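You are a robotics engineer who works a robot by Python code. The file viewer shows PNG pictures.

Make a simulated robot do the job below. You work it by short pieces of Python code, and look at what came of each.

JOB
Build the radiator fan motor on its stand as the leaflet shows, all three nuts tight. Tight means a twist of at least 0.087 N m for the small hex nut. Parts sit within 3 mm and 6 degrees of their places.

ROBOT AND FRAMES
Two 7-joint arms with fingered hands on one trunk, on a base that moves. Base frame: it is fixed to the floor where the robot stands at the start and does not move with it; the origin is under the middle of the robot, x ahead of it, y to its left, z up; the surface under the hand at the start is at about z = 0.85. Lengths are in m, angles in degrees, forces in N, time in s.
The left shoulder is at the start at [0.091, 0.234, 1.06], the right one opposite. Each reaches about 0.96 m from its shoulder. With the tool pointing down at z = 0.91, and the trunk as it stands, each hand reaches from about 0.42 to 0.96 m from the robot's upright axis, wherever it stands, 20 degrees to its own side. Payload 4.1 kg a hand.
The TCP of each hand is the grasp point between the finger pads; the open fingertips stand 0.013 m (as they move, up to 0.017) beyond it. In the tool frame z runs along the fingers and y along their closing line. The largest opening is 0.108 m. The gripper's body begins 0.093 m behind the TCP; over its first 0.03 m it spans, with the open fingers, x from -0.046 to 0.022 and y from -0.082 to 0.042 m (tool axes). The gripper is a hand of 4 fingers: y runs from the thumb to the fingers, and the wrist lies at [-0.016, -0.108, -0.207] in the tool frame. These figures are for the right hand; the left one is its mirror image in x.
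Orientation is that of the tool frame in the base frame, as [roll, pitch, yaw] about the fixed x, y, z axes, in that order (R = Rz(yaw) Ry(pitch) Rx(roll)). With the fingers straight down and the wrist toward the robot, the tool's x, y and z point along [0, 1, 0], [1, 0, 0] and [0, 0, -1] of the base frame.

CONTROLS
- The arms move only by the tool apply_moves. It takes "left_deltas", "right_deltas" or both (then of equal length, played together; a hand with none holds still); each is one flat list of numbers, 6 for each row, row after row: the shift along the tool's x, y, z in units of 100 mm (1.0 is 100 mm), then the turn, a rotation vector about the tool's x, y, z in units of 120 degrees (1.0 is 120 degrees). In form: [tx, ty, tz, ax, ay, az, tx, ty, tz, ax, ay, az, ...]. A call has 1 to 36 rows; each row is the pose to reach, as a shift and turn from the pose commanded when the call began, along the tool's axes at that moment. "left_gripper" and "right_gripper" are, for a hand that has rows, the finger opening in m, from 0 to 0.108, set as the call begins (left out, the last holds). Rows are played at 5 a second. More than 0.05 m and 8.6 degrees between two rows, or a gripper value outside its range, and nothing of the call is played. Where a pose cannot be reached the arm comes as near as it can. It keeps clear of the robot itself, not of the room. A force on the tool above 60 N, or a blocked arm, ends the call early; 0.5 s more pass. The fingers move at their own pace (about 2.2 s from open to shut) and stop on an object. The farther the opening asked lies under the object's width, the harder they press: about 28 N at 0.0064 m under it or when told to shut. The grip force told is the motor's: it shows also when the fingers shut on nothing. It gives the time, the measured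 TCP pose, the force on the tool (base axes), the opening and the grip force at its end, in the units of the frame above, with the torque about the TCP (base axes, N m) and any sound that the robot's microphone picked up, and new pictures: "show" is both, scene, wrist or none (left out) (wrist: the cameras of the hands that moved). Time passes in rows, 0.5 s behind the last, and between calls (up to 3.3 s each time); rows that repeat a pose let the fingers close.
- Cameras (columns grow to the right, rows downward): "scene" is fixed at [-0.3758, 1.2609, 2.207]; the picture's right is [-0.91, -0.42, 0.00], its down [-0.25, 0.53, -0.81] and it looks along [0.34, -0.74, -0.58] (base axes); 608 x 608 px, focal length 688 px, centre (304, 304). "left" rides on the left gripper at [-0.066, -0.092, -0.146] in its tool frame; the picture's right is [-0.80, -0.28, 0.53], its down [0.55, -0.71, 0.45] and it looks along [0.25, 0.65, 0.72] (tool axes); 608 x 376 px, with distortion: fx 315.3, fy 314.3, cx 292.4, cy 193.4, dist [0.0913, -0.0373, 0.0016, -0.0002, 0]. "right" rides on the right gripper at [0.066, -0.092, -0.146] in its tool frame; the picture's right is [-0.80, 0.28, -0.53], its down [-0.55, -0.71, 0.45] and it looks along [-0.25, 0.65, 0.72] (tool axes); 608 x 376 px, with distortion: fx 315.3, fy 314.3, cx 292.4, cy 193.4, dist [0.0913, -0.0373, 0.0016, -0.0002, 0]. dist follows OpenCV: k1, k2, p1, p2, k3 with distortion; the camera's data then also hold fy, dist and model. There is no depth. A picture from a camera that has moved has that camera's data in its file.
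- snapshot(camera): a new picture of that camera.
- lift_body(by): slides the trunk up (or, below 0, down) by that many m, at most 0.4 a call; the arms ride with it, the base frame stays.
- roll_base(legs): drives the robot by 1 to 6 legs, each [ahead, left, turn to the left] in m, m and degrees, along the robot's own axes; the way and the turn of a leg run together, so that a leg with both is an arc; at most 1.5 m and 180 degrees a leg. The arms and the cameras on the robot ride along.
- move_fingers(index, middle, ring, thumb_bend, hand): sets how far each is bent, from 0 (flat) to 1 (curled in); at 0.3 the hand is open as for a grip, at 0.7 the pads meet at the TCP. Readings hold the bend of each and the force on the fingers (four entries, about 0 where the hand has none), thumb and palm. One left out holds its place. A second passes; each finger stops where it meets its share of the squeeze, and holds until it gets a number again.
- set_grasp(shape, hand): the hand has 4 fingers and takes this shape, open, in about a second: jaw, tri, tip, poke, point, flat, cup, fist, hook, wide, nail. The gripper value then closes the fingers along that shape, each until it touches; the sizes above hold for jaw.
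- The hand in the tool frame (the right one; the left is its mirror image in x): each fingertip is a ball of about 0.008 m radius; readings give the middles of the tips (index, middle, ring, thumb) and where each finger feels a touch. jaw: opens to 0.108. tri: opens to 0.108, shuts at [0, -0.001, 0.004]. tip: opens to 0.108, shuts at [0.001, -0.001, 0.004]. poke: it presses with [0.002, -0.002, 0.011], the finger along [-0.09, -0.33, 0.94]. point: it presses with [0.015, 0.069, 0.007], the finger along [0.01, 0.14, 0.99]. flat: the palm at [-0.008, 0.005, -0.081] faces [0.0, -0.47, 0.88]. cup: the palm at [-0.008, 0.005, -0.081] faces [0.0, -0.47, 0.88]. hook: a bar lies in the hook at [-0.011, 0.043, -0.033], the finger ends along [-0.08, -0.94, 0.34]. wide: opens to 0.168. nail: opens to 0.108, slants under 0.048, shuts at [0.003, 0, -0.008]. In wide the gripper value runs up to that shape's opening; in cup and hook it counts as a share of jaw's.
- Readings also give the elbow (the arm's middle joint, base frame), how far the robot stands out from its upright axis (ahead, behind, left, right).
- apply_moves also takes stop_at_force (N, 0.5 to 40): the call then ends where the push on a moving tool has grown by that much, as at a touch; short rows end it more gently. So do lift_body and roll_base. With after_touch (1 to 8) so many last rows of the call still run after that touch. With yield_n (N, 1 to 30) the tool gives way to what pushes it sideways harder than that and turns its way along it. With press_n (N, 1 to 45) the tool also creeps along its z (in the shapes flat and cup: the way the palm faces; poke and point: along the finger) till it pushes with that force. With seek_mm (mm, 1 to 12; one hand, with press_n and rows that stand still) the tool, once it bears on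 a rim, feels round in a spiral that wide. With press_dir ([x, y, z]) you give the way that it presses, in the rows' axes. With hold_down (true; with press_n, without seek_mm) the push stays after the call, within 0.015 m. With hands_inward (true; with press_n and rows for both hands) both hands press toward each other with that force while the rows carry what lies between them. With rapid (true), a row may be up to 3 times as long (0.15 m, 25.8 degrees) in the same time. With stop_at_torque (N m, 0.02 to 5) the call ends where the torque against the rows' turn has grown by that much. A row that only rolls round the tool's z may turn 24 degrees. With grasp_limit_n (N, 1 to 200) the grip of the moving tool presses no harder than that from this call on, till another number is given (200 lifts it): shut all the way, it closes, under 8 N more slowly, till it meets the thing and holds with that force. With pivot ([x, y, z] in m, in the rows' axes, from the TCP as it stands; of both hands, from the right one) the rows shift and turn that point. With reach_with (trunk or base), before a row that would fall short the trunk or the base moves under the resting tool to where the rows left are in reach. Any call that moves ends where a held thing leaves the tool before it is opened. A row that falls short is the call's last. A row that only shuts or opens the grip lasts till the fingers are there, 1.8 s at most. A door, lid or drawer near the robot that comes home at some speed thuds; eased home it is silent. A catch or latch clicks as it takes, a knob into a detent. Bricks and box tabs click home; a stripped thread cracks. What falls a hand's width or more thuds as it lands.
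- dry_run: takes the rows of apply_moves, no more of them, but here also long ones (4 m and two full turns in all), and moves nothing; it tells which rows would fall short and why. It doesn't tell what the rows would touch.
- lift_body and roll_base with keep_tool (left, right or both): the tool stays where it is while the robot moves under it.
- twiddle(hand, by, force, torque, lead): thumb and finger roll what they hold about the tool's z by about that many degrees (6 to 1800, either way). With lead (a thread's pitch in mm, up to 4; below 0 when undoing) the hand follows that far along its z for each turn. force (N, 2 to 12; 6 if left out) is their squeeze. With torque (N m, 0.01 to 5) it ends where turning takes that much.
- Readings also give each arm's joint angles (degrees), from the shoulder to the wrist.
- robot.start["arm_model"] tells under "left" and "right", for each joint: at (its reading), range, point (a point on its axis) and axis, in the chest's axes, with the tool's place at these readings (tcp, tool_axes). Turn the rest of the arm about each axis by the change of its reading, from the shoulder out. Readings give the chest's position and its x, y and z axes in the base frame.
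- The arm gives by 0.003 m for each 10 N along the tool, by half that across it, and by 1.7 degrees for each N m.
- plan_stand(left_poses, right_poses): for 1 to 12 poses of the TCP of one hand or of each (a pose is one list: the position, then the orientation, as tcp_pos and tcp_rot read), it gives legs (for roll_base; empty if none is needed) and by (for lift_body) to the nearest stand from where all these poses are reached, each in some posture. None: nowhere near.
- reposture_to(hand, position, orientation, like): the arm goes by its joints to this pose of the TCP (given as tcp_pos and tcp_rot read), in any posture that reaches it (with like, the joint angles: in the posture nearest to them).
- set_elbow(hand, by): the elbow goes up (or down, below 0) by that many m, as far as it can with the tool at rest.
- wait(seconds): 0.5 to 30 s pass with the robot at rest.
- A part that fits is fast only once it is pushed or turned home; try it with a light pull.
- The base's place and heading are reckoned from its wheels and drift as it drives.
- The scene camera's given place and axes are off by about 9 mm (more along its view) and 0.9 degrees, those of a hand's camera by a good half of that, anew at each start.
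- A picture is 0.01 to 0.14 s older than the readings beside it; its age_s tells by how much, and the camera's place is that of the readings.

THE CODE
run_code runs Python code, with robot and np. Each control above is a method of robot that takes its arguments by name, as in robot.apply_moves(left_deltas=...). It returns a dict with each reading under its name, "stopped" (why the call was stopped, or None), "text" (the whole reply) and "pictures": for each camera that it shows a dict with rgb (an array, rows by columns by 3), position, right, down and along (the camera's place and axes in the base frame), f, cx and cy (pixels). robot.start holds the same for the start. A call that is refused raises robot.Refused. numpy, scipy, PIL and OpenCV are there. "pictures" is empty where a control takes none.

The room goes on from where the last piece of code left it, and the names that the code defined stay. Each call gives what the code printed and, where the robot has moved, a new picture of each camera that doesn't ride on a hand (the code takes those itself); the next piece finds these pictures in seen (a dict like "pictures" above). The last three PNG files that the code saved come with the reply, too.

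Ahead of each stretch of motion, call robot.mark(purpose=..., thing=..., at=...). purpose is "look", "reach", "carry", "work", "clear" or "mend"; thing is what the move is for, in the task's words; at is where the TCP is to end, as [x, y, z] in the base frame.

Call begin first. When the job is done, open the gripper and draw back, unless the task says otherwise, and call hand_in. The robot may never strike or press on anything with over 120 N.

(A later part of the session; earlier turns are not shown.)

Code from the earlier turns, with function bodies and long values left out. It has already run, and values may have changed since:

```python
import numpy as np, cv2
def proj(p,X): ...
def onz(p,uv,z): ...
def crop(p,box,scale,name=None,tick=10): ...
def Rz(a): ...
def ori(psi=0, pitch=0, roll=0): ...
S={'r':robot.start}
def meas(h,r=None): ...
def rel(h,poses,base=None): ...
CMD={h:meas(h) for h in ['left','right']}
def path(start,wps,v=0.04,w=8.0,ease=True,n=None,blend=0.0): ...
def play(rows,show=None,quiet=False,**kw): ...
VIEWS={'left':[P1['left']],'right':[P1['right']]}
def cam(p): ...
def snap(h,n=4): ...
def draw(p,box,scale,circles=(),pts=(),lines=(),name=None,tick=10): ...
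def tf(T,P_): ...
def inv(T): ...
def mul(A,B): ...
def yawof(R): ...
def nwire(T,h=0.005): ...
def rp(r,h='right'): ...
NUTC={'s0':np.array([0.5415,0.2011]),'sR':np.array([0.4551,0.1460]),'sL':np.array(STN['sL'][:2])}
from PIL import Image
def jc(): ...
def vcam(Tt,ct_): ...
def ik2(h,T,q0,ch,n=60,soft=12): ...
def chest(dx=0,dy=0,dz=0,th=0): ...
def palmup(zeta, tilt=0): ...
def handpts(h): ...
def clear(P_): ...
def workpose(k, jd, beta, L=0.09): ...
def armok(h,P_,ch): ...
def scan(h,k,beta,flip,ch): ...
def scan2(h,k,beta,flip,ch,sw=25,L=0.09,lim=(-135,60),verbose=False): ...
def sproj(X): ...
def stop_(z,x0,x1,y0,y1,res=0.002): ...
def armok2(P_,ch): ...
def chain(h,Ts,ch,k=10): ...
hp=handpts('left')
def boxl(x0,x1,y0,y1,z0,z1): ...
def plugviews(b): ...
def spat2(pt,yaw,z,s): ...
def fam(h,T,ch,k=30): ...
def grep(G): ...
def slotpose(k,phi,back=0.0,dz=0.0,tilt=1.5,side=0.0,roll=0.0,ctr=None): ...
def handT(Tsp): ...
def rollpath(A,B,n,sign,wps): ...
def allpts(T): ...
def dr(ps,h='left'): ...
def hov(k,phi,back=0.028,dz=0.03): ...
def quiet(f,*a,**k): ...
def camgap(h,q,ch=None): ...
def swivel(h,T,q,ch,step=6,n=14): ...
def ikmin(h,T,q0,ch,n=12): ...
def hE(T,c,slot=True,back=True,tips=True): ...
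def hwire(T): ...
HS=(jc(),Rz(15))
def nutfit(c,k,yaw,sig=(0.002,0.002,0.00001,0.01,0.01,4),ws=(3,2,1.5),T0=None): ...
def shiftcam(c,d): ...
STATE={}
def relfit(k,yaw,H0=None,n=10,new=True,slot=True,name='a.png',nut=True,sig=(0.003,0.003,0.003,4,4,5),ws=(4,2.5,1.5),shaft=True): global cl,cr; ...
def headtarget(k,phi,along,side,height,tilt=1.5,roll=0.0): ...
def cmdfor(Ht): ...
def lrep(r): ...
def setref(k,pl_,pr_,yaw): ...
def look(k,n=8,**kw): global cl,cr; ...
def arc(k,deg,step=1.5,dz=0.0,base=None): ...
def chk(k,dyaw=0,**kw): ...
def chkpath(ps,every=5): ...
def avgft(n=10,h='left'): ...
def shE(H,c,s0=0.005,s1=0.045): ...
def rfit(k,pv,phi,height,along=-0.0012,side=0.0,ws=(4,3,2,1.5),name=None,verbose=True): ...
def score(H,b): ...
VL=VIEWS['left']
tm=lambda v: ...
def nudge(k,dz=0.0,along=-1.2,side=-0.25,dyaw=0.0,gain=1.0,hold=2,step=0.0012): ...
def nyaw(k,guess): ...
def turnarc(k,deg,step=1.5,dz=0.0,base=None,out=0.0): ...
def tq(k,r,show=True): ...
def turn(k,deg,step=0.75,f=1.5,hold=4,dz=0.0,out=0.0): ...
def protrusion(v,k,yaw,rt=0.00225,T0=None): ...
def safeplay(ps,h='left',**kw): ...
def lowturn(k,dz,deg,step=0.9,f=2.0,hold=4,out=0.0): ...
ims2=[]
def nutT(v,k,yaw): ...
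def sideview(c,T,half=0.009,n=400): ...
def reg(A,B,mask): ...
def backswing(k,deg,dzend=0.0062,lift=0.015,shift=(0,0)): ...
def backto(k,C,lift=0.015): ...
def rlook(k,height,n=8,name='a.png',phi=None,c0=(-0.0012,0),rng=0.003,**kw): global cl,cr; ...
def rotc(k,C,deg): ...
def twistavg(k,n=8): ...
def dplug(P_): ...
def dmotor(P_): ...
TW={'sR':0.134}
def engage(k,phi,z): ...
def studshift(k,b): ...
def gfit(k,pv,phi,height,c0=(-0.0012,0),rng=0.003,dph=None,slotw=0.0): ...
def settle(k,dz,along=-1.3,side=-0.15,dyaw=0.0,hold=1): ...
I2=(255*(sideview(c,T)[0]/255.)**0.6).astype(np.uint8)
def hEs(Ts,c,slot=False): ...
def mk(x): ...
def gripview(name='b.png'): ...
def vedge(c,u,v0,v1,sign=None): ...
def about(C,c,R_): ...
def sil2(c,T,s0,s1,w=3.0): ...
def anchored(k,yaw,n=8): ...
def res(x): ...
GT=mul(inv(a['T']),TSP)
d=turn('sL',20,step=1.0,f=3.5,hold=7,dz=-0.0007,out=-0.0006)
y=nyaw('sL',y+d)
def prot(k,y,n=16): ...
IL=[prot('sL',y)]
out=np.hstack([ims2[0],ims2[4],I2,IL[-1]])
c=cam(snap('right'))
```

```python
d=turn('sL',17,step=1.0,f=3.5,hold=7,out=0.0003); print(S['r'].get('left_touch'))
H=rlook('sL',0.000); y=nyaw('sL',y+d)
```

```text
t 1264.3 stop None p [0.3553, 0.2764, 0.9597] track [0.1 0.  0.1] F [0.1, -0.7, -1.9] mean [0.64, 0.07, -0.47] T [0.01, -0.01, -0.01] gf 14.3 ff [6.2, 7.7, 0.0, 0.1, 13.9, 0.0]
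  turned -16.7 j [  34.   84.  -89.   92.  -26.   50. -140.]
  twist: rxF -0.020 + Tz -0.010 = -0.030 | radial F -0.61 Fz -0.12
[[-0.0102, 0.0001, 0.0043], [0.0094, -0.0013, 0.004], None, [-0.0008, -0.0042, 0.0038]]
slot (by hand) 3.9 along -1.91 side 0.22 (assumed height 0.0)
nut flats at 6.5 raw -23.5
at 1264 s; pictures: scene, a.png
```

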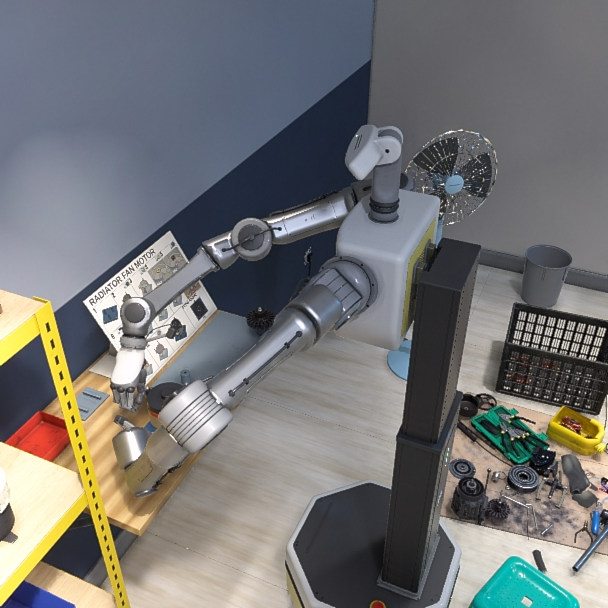

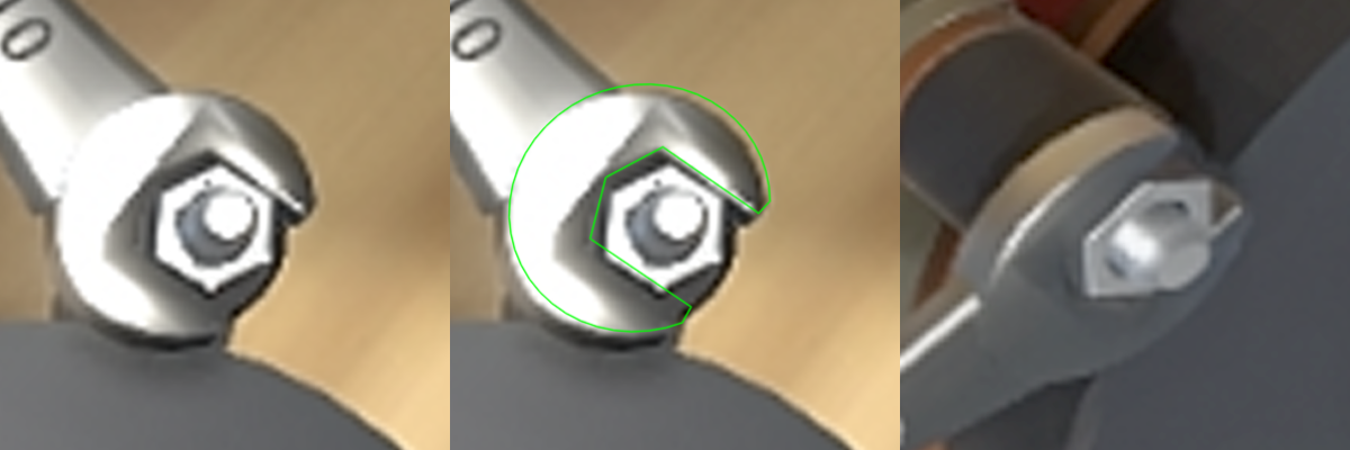

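```python
C58=[v['cmd'] for v in VIEWS['left'] if abs(tm(v)-1247.8)<0.06][0]; print(C58[0])
def eng2(k,phi,height,along=-0.0013):
    c0=np.r_[NUTC['sL'],0]; Q=Rz(phi-58.4); p=np.r_[NUTC[k],0]+Q@(C58[0]-c0)+Rz(phi)@[along+0.0004,0,0]; p[2]=C58[0][2]-0.0007+height-0.0027; return (p,Q@C58[1])
Cn=eng2('sL',66.0,0.0062); print(Cn[0])
ps=backto('sL',Cn); ps+=[ps[-1]]
robot.mark(purpose='work',thing='reset spanner on left hex nut',at=[float(x) for x in ps[-1][0]])
r=safeplay(ps)
H=rlook('sL',0.0055); y=nyaw('sL',36.5)
```

```text
[0.38115783 0.18628886 0.96211298]
[0.39060975 0.17632585 0.96491298]
t 1268.4 stop None p [0.3902, 0.1777, 0.9634] track [-0.4  1.4 -1.5] F [-0.2, -1.4, -0.3] mean None T [0.02, -0.01, 0.03] gf 14.4 ff [6.2, 7.0, 0.0, 0.1, 13.3, 0.0]
slot (by hand) 66.3 along -2.97 side -0.63 (assumed height 5.5)
nut flats at 6.1 raw 36.1
at 1268 s; pictures: scene, a.png
```

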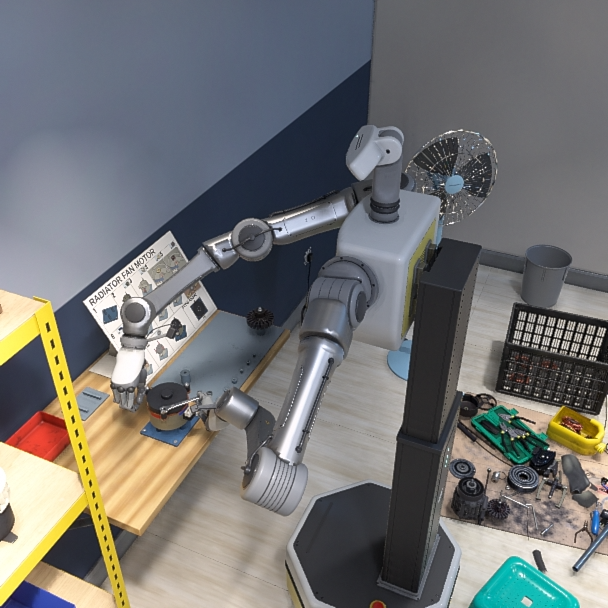

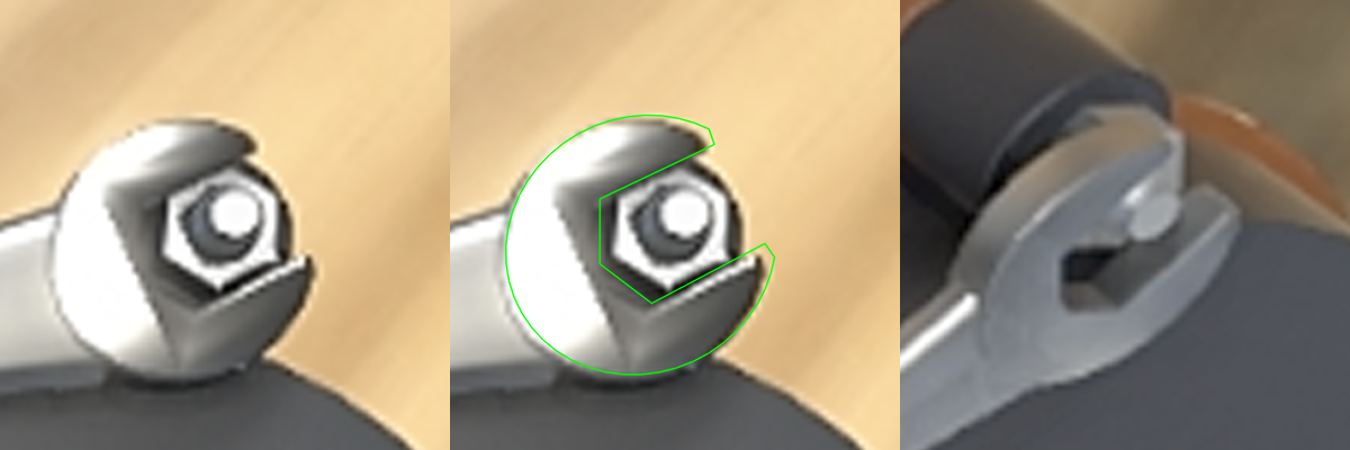

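```python
r=nudge('sL',dz=-0.002,along=-1.2,side=0.0,hold=1,step=0.0012)
H=rlook('sL',0.003)
```

```text
moved [ 0.1  1.9 -2. ]
t 1269.9 stop None p [0.3914, 0.1788, 0.963] track [0.7 0.6 0.1] F [0.6, -0.6, 0.3] mean None T [-0.01, -0.02, 0.0] gf 13.7 ff [5.9, 7.2, 0.0, 0.0, 13.3, 0.1]
slot (by hand) 66.1 along 0.55 side -0.38 (assumed height 3.0)
at 1270 s; pictures: scene, a.png
```

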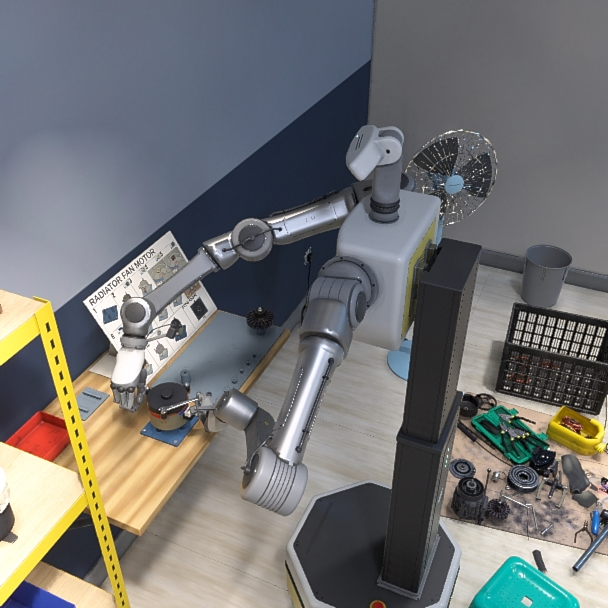

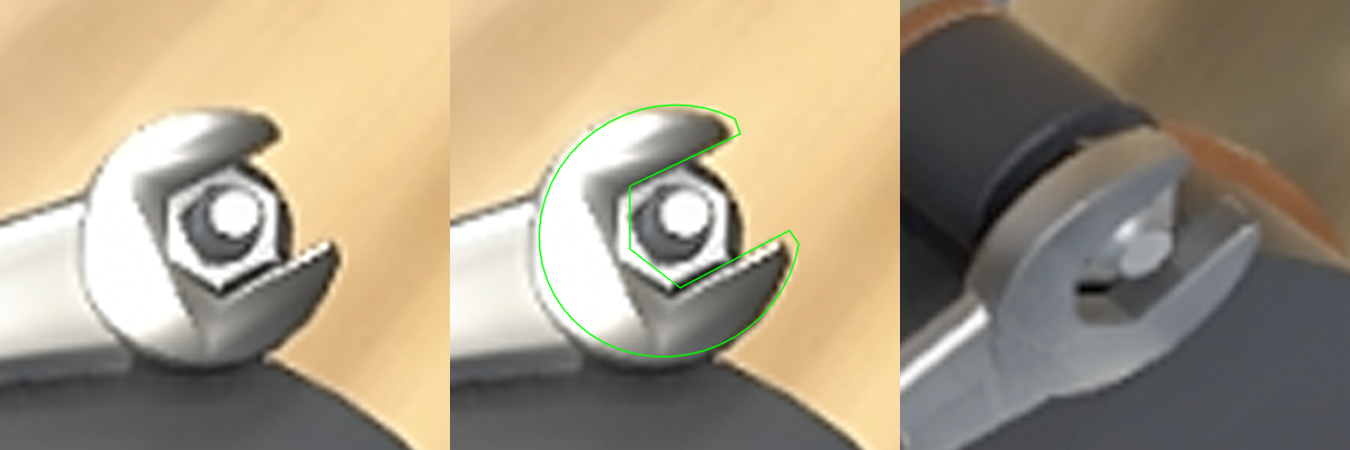

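```python
STATE['rel']=(np.array([-0.5,-0.55,4.6]),66)
r=nudge('sL',dz=-0.0015,along=-1.2,side=0.3,hold=1,step=0.0008)
H=rlook('sL',0.002)
```

```text
moved [-1.1 -0.3 -1.5]
t 1271.4 stop None p [0.3899, 0.178, 0.9615] track [0.2 0.1 0.1] F [0.1, 0.3, 0.4] mean None T [0.0, 0.03, -0.02] gf 14.0 ff [6.9, 6.6, 0.0, 0.0, 13.1, 0.0]
slot (by hand) 66.3 along -1.49 side 0.31 (assumed height 2.0)
at 1272 s; pictures: scene, a.png
```

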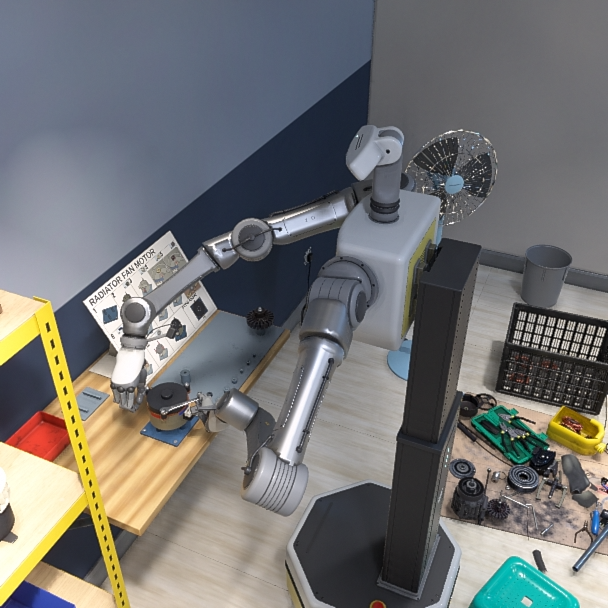

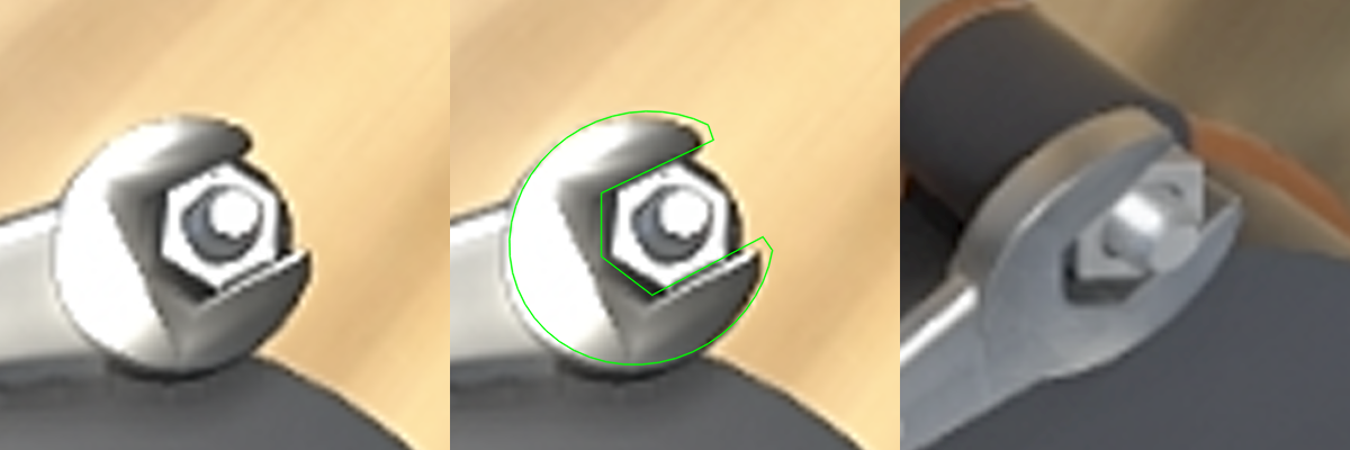

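```python
CL66=CMD['left']
d=turn('sL',35,step=1.25,f=3.5,hold=7,dz=-0.0015,out=-0.0003); print(S['r'].get('left_touch'))
H=rlook('sL',0.000); y=nyaw('sL',y+d+4)
```

```text
t 1279.2 stop None p [0.3575, 0.2293, 0.9594] track [ 0.3 -0.1 -0.5] F [0.5, -0.5, 0.0] mean [-0.12, -0.81, -0.22] T [0.01, -0.02, -0.02] gf 14.2 ff [6.5, 7.0, 0.0, 0.1, 13.3, 0.0]
  turned -34.8 j [  17.   88.  -79.  114.   -9.   17. -140.]
  twist: rxF 0.076 + Tz -0.020 = 0.056 | radial F 0.33 Fz 0.13
[[-0.0102, 0.0013, 0.0038], [0.0084, -0.0011, 0.0042], None, [-0.0008, -0.0045, 0.0041]]
slot (by hand) 31.5 along -1.02 side 0.73 (assumed height 0.0)
nut flats at 35.7 raw 5.7
at 1279 s; pictures: scene, a.png
```

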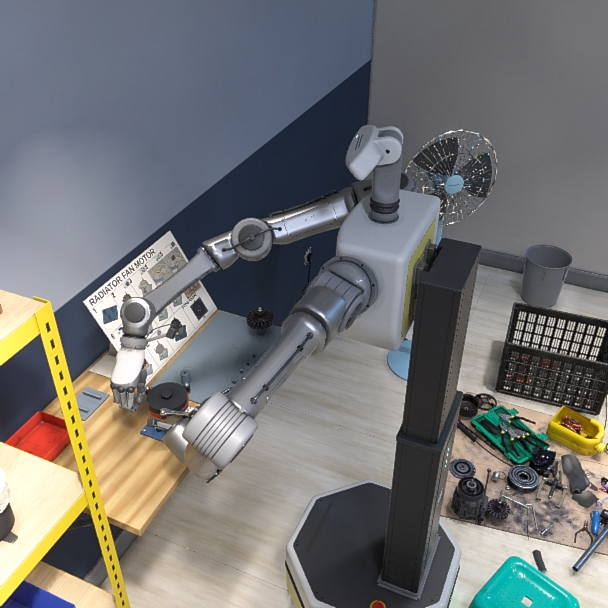

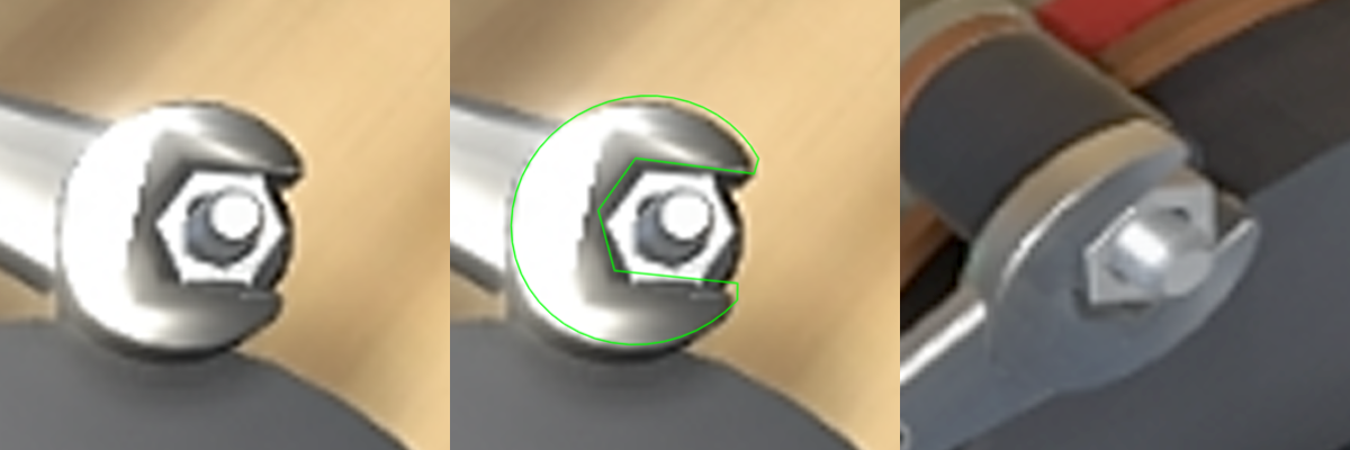

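```python
d=turn('sL',28.5,step=1.05,f=4.5,hold=7,out=0.0002); print(S['r'].get('left_touch'))
H=rlook('sL',0.000); y=nyaw('sL',y+d); gripview()
```

```text
t 1286.8 stop None p [0.3571, 0.2796, 0.9596] track [ 0.8  0.3 -0.3] F [1.8, -1.9, -0.5] mean [0.74, -1.91, -0.18] T [0.01, 0.0, 0.05] gf 14.6 ff [5.9, 6.8, 0.0, 0.1, 12.4, 0.0]
  turned -28.2 j [  35.   84.  -90.   91.  -26.   51. -140.]
  twist: rxF 0.169 + Tz 0.050 = 0.219 | radial F -1.17 Fz 0.17
[[-0.0104, -0.0001, 0.0043], [0.0094, -0.001, 0.0038], None, [0.0003, -0.0045, 0.0039]]
slot (by hand) 3.3 along -1.40 side 0.68 (assumed height 0.0)
nut flats at 7.3 raw -22.7
at 1287 s; pictures: scene, a.png, b.png
```

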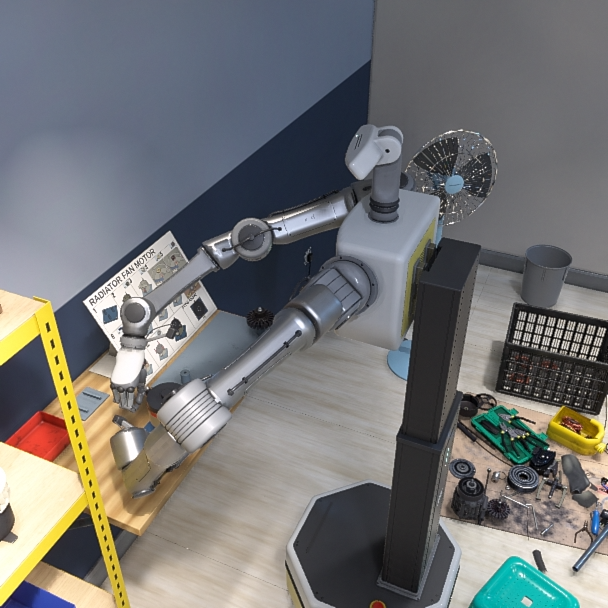

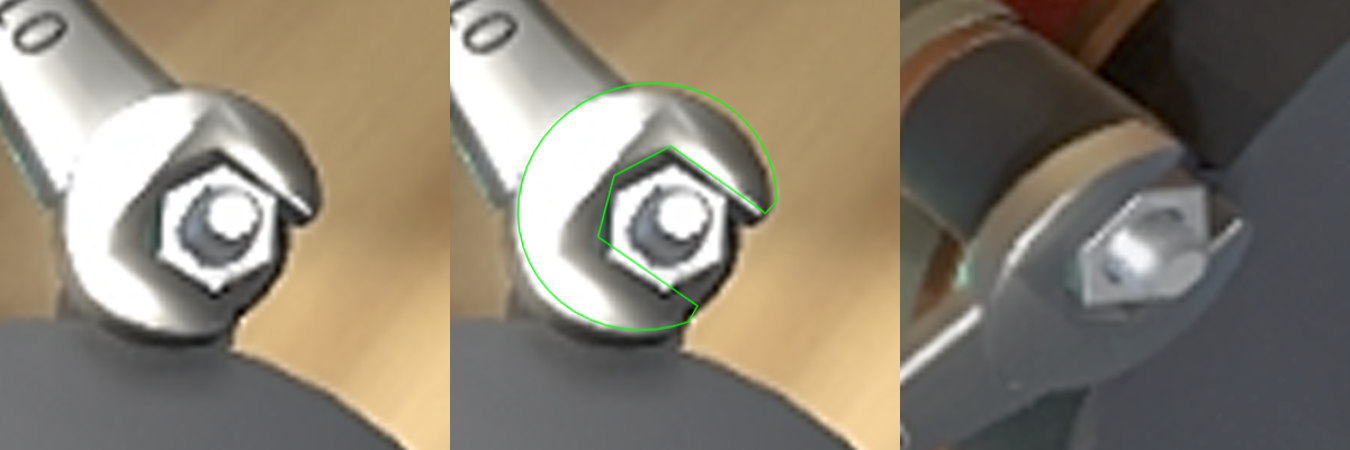

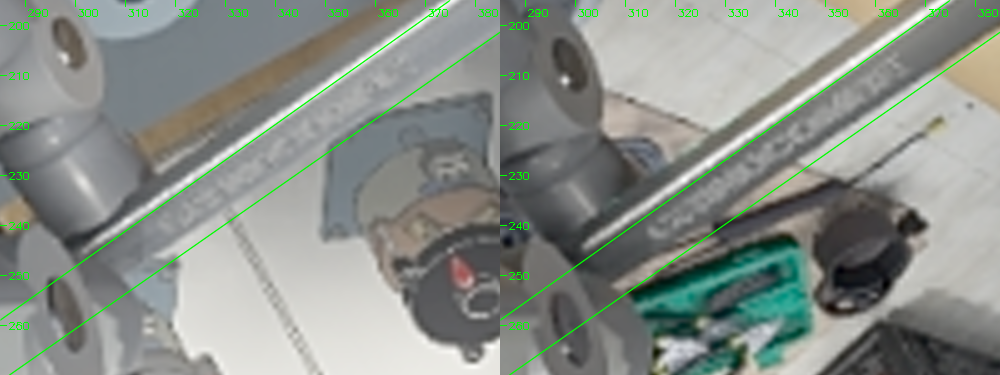

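```python
TW['sL']=twistavg('sL',5); print(S['r']['left_finger forces'])
```

```text
F [ 0.1  -1.81 -0.17] +- [0.16 0.04 0.07] T [ 0.01   0.004 -0.01 ] +- [0.012 0.008 0.006]
twist 0.165 (rxF 0.175, Tz -0.010)
[6.5, 6.9, 0.0, 0.0, 13.2, 0.1]
at 1289 s; pictures: scene
```

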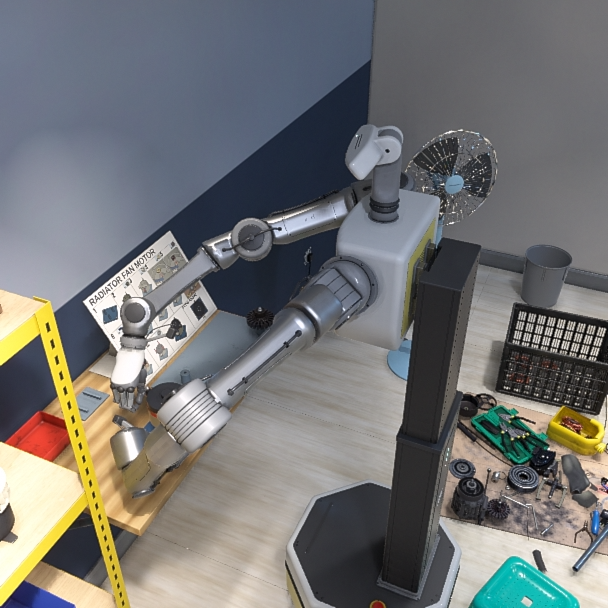

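```python
rel1=turnarc('sL',-4,2); b0=rel1[-1]
up=[(b0[0]+[0,0,z],b0[1]) for z in (0.002,0.006,0.012,0.019)]
def hand_at(xy,phi,z): return (np.r_[xy,z],eng2('s0',phi,0)[1])
Tg=eng2('s0',156,0.016); print(Tg[0])
wps=[hand_at((0.345,0.20),35,0.987),hand_at((0.375,0.11),66,0.99),hand_at((0.46,0.065),100,0.99),hand_at((0.56,0.085),132,0.988),(Tg[0]+[0,0,0.006],Tg[1]),Tg]
psL=rel1+up+path(up[-1],wps,0.03,7.5,blend=1.0); print(len(psL))
RO3=(np.array([0.603,0.262,0.997]),ori(108,0))
psR=[CMD['right']]*2+path(CMD['right'],[RO3],n=14); psR+=[psR[-1]]*(len(psL)-len(psR))
t=robot.dry_run(left_deltas=rel('left',psL),right_deltas=rel('right',psR))['text']; print(t[:500])
for T in psL[5::2]:
    J=mul(mul(T,GT),HS)[0]; print(T[0].round(3),J.round(3),'plug %.3f motor %.3f all %.3f'%(dplug(tf(T,hp)),dmotor(tf(T,hp)),clear(tf(T,hp))))
cR=cam(VIEWS['right'][-1]); Trel=mul(RO3,inv(meas('right',S['r']))); c2=vcam(Trel,cR); print(c2['position'],proj(c2,np.r_[NUTC['s0'],0.9624]))
```

```text
[0.62080098 0.1368321  0.97471298]
28
right hand would fall short: row 4, 5, 6, 7, 8, 9, 10, 11, 12, 13, 14, 15, 16, 17, 18, 19, 20, 21, 22, 23, 24, 25, 26, 27, 28 (row 4: the arm would meet the robot's body; short by 0.005 m and 0.0 degrees; no clear posture reaches the last pose from here; it does with the base 0.071 m ahead and 0.071 to the left and the trunk moved by -0.15; with reach_with the robot looks for a place from which the rows are in reach)
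left fingertips at the last pose, as now bent (base frame): [[0.615, 0.146, 0.9
[0.355 0.272 0.979] [0.454 0.258 0.98 ] plug 0.054 motor 0.068 all 0.051
[0.351 0.244 0.982] [0.451 0.249 0.983] plug 0.038 motor 0.060 all 0.033
[0.347 0.207 0.986] [0.443 0.237 0.987] plug 0.034 motor 0.057 all 0.023
[0.356 0.167 0.988] [0.441 0.219 0.989] plug 0.031 motor 0.052 all 0.026
[0.37  0.126 0.989] [0.44  0.198 0.991] plug 0.039 motor 0.057 all 0.032
[0.398 0.098 0.99 ] [0.447 0.185 0.991] plug 0.051 motor 0.056 all 0.045
[0.434 0.079 0.99 ] [0.46  0.175 0.991] plug 0.068 motor 0.055 all 0.043
[0.473 0.069 0.99 ] [0.474 0.169 0.991] plug 0.089 motor 0.056 all 0.043
[0.517 0.076 0.989] [0.494 0.173 0.99 ] plug 0.100 motor 0.049 all 0.047
[0.561 0.089 0.987] [0.514 0.177 0.989] plug 0.120 motor 0.053 all 0.050
[0.598 0.118 0.983] [0.531 0.191 0.985] plug 0.138 motor 0.057 all 0.048
[0.621 0.137 0.975] [0.543 0.199 0.976] plug 0.152 motor 0.065 all 0.018
[0.56563074 0.15205919 1.14191323] [[122.06753764 268.58267691]]
at 1289 s; pictures: scene
```

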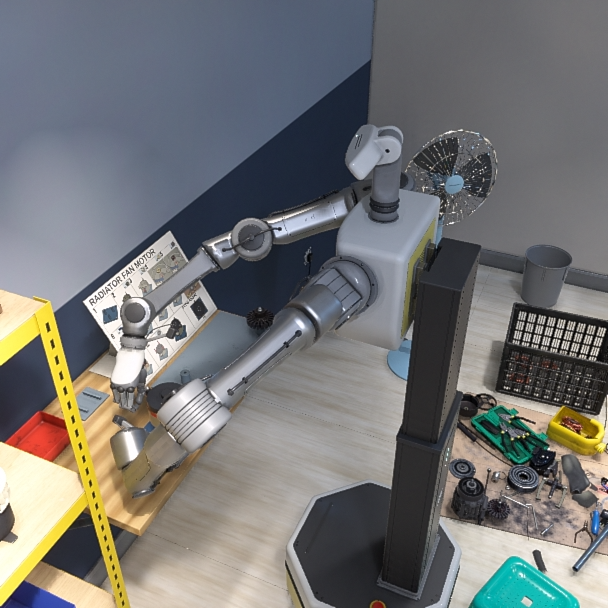

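```python
psC=rel1[-1:]+up[-1:]+psL[8::3]+[Tg]
strokes=[eng2('s0',ph,0.001) for ph in (156,145,130,115,101)]+[eng2('s0',ph,0.015) for ph in (101,120,140,155,166)]+[eng2('s0',166,0.001)]
for psi,P_ in ((75,(0.60,0.225,1.01)),(65,(0.605,0.22,1.015)),(65,(0.595,0.225,1.015)),(55,(0.605,0.215,1.02)),(85,(0.58,0.235,1.01))):
    RO3=(np.array(P_),ori(psi,0)); L=psC+strokes; R_=path(CMD['right'],[RO3],n=5); R_+=[R_[-1]]*(len(L)-len(R_))
    t=robot.dry_run(left_deltas=rel('left',L),right_deltas=rel('right',R_))['text']
    c2=vcam(mul(RO3,inv(meas('right',S['r']))),cR); print(psi,P_,len(psC),len(L),(c2['position']-np.r_[NUTC['s0'],0.96]).round(3),proj(c2,np.r_[NUTC['s0'],0.9624]).round(),[l[:260] for l in t.split('\n') if 'fingertips' not in l])
```

```text
75 (0.6, 0.225, 1.01) 10 21 [-0.033 -0.048  0.195] [[165. 298.]] ['every row is in reach']
65 (0.605, 0.22, 1.015) 10 21 [-0.039 -0.036  0.2  ] [[158. 310.]] ['every row is in reach']
65 (0.595, 0.225, 1.015) 10 21 [-0.049 -0.031  0.2  ] [[176. 319.]] ['every row is in reach']
55 (0.605, 0.215, 1.02) 10 21 [-0.047 -0.022  0.205] [[161. 323.]] ['every row is in reach']
85 (0.58, 0.235, 1.01) 10 21 [-0.039 -0.053  0.195] [[190. 308.]] ['every row is in reach']
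at 1289 s; pictures: scene
```

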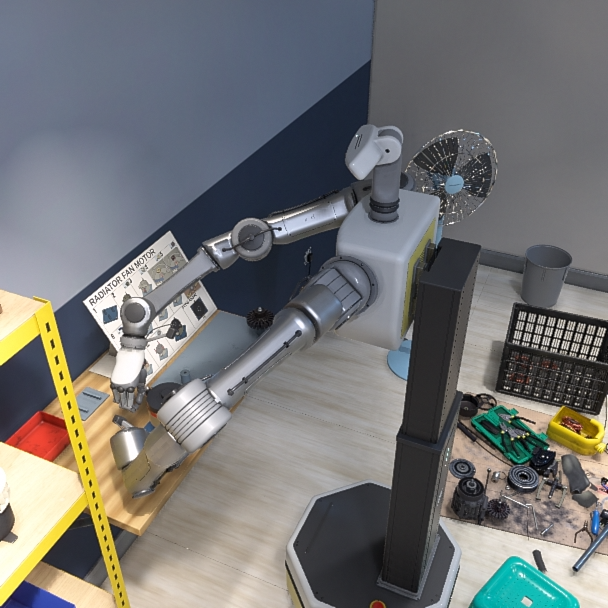

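```python
Tg=eng2('s0',154,0.014,along=-0.016); Tg=(Tg[0]+[-0.008,-0.003,0],Tg[1]); print(Tg[0],clear(tf(Tg,hp)))
wps=[hand_at((0.345,0.20),35,0.987),hand_at((0.375,0.11),66,0.99),hand_at((0.46,0.065),100,0.99),hand_at((0.56,0.08),132,0.988),Tg]
psL=rel1+up+path(up[-1],wps,0.028,7,blend=1.0); print(len(psL))
RO3=(np.array([0.605,0.222,1.015]),ori(65,0))
psR=[CMD['right']]*2+path(CMD['right'],[RO3],n=16); psR+=[psR[-1]]*(len(psL)-len(psR))
print(min(clear(tf(T,hp)) for T in psL), [round(clear(tf(eng2('s0',ph,0.0),hp)),3) for ph in (100,105,150,156,160,163,166)])
t=robot.dry_run(left_deltas=rel('left',psL),right_deltas=rel('right',psR))['text']; print(t[:100]); assert t.startswith('every')
robot.mark(purpose='reach',thing='third hex nut with spanner',at=[float(x) for x in Tg[0]])
r=play({'left':psL,'right':psR},quiet=True); lrep(r); rp(r); print(r['left_joint angles'],r['left_elbow'])
pl=snap('left',16); pr=snap('right',16)
Image.fromarray(np.vstack([pr['rgb'],pl['rgb']]).astype(np.uint8)).resize((1216,1504),Image.BICUBIC).save('a.png')
```

```text
[0.62372203 0.12465963 0.97271298] 0.015877184896278873
29
0.015877184896278873 [np.float64(0.007), np.float64(0.012), np.float64(0.023), np.float64(0.011), np.float64(0.004), np.float64(-0.001), np.float64(-0.006)]
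every row is in reach
left fingertips at the last pose, as now bent (base frame): [[0.618, 0.134, 0.
t 1296.5 stop None p [0.624, 0.1251, 0.9724] track [ 0.3  0.4 -0.3] F [-0.8, -0.1, 0.3] mean None T [-0.01, -0.05, 0.02] gf 14.2 ff [7.0, 6.3, 0.1, 0.1, 13.0, 0.1]
t 1296.5 stop None p [0.6046 0.2229 1.0151] psi 65.1 F [-0.8, -0.7, 0.4] T [0.01, 0.02, -0.02] open 0.0054 gf 0.0 ff [0.0, 0.1, 0.0, 0.0, 0.1, 0.1] 
   touch None tips [[0.0034, 0.0098, -0.0067], [0.0018, -0.0116, -0.009]] gap 21.4
[29.7, 4.3, -39.3, 78.4, -25.5, -100.9, -93.8] [0.2448, 0.1559, 1.0452]
at 1297 s; pictures: scene, a.png
```

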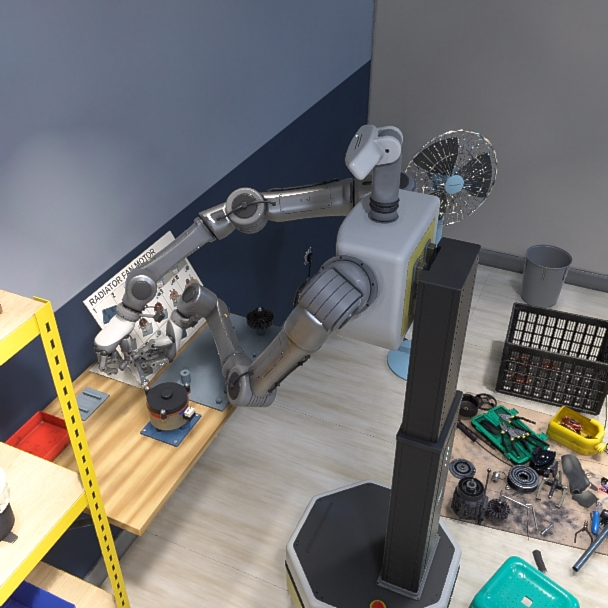

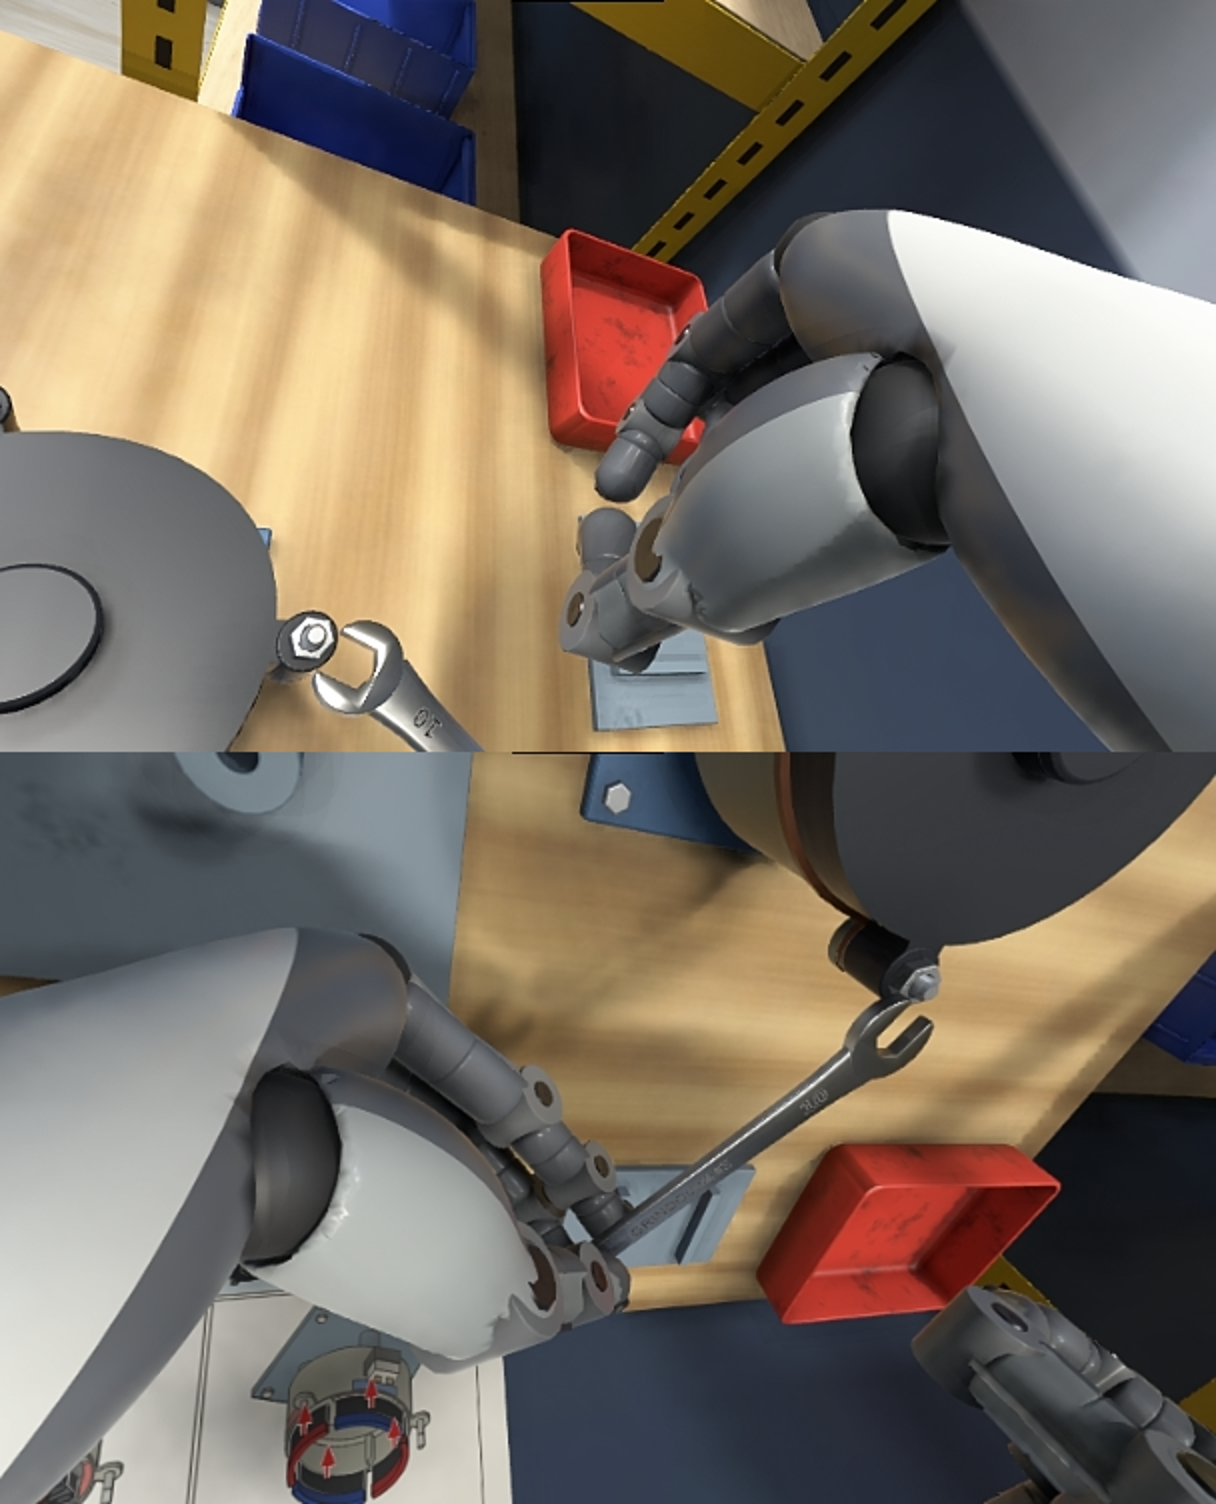

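```python
cr=cam(pr); X=onz(cr,np.array([[156.5,318.]]),0.9624)[0]; print(X)
best=[]
for yw in (0,10,20):
    N=nutfit(cr,'s0',yw,T0=X); print(N[0].round(4),round(yawof(N[1]),1)); best.append(N)
N=nutfit(cr,'s0',yawof(best[1][1]),T0=best[1][0]); STATE['ref','s0']=dict(b=cr,NR=N[0],uv=None); STATE['NR','s0']=N[0]; y=yawof(N[1])
m=proj(cr,N[0])[0]; i1=cv2.resize(draw(cr,(m[0]-20,m[1]-20,m[0]+20,m[1]+20),10,lines=nwire(N)[:1],tick=0),(400,400))
c,T=nutT(pl,'s0',y); im,el=sideview(c,T); print('left: elev %.1f yaw %.1f'%(el,yawof(T[1])),T[0].round(4)); I=(255*(im/255.)**0.55).astype(np.uint8)
out=np.hstack([i1,I,IL[0],I2])
for yy in range(40,len(out),20): out[yy,400::4]=(0,255,0)
Image.fromarray(out).save('a.png')
T=eng2('s0',165,0.0); P_=tf(T,hp); lf=(0.626+(P_[:,2]-0.851)*0.42-P_[:,0])*0.92; lf=np.where(P_[:,1]<0.113,lf,np.hypot(np.maximum(lf,0),P_[:,1]-0.113)); i=np.argsort(lf)[:8]; print(np.c_[hp[i],P_[i],lf[i]].round(3))
s_=robot.snapshot(camera='scene')['pictures']['scene']; Image.fromarray(crop(s_,(70,250,250,450),5,None,0)).save('b.png')
```

```text
[0.53999154 0.19976019 0.9624    ]
[0.5402 0.201  0.9624] -2.5
[0.5397 0.1996 0.9624] 21.5
[0.5397 0.1997 0.9624] 22.3
left: elev 39.8 yaw 19.4 [0.5398 0.1992 0.9624]
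[[ 0.051  0.05  -0.028  0.656  0.098  0.909 -0.005]
 [ 0.051  0.025 -0.028  0.658  0.099  0.934  0.002]
 [ 0.051  0.05  -0.047  0.646  0.081  0.911  0.004]
 [ 0.051  0.    -0.028  0.661  0.101  0.958  0.01 ]
 [ 0.032  0.05  -0.028  0.639  0.107  0.91   0.011]
 [ 0.051  0.025 -0.047  0.649  0.083  0.936  0.012]
 [ 0.051  0.05  -0.065  0.637  0.065  0.913  0.013]
 [ 0.032  0.025 -0.028  0.642  0.109  0.935  0.018]]
at 1297 s; pictures: a.png, b.png
```

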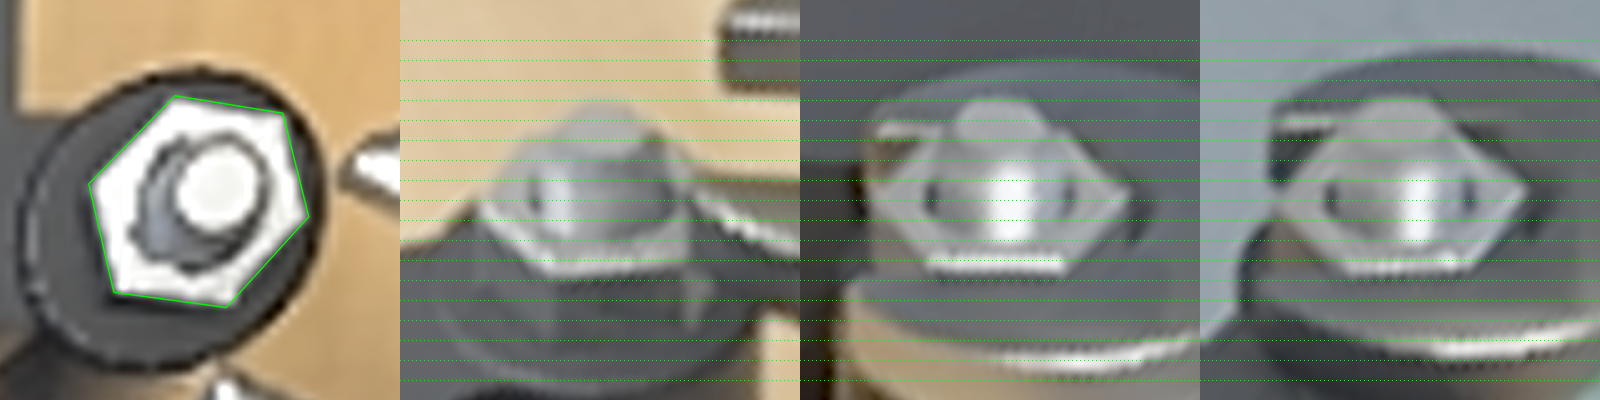

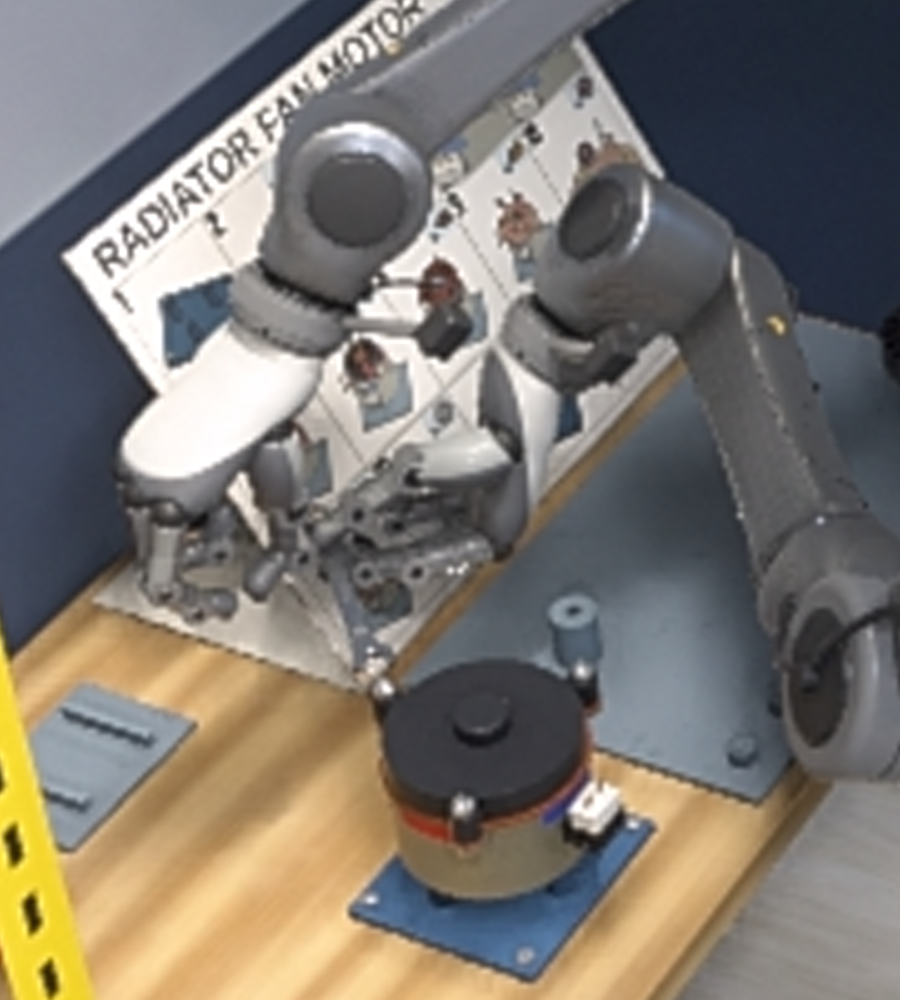

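```python
vs=[[v for v in VL if abs(tm(v)-t)<0.06][-1] for t in (1296.5,1225.1,1235.9,1024.1)]; ims=[]
E=np.array([[0.626+(z-0.851)*0.42,0.113,z] for z in np.linspace(0.851,1.05,20)]); B=np.array([[0.626,y_,0.851] for y_ in np.linspace(0.113,-0.1,20)])
def vis(c,P_): 
    d=(P_-c['position']); return P_[(d@np.array(c['along']))/np.linalg.norm(d,axis=1)>0.6]
for v in vs:
    c=cam(v); L=[q for q in (vis(c,E),vis(c,B)) if len(q)>1]; pts=list(vis(c,np.array([[0.626+(z-0.851)*0.42,0.113,z] for z in (0.851,0.9,0.95,1.0)])))
    ims.append(draw(c,(0,0,608,376),1.5,lines=L,pts=pts,tick=0))
Image.fromarray(np.vstack([np.hstack(ims[:2]),np.hstack(ims[2:])])).save('a.png')
```

```text
at 1297 s; pictures: a.png
```

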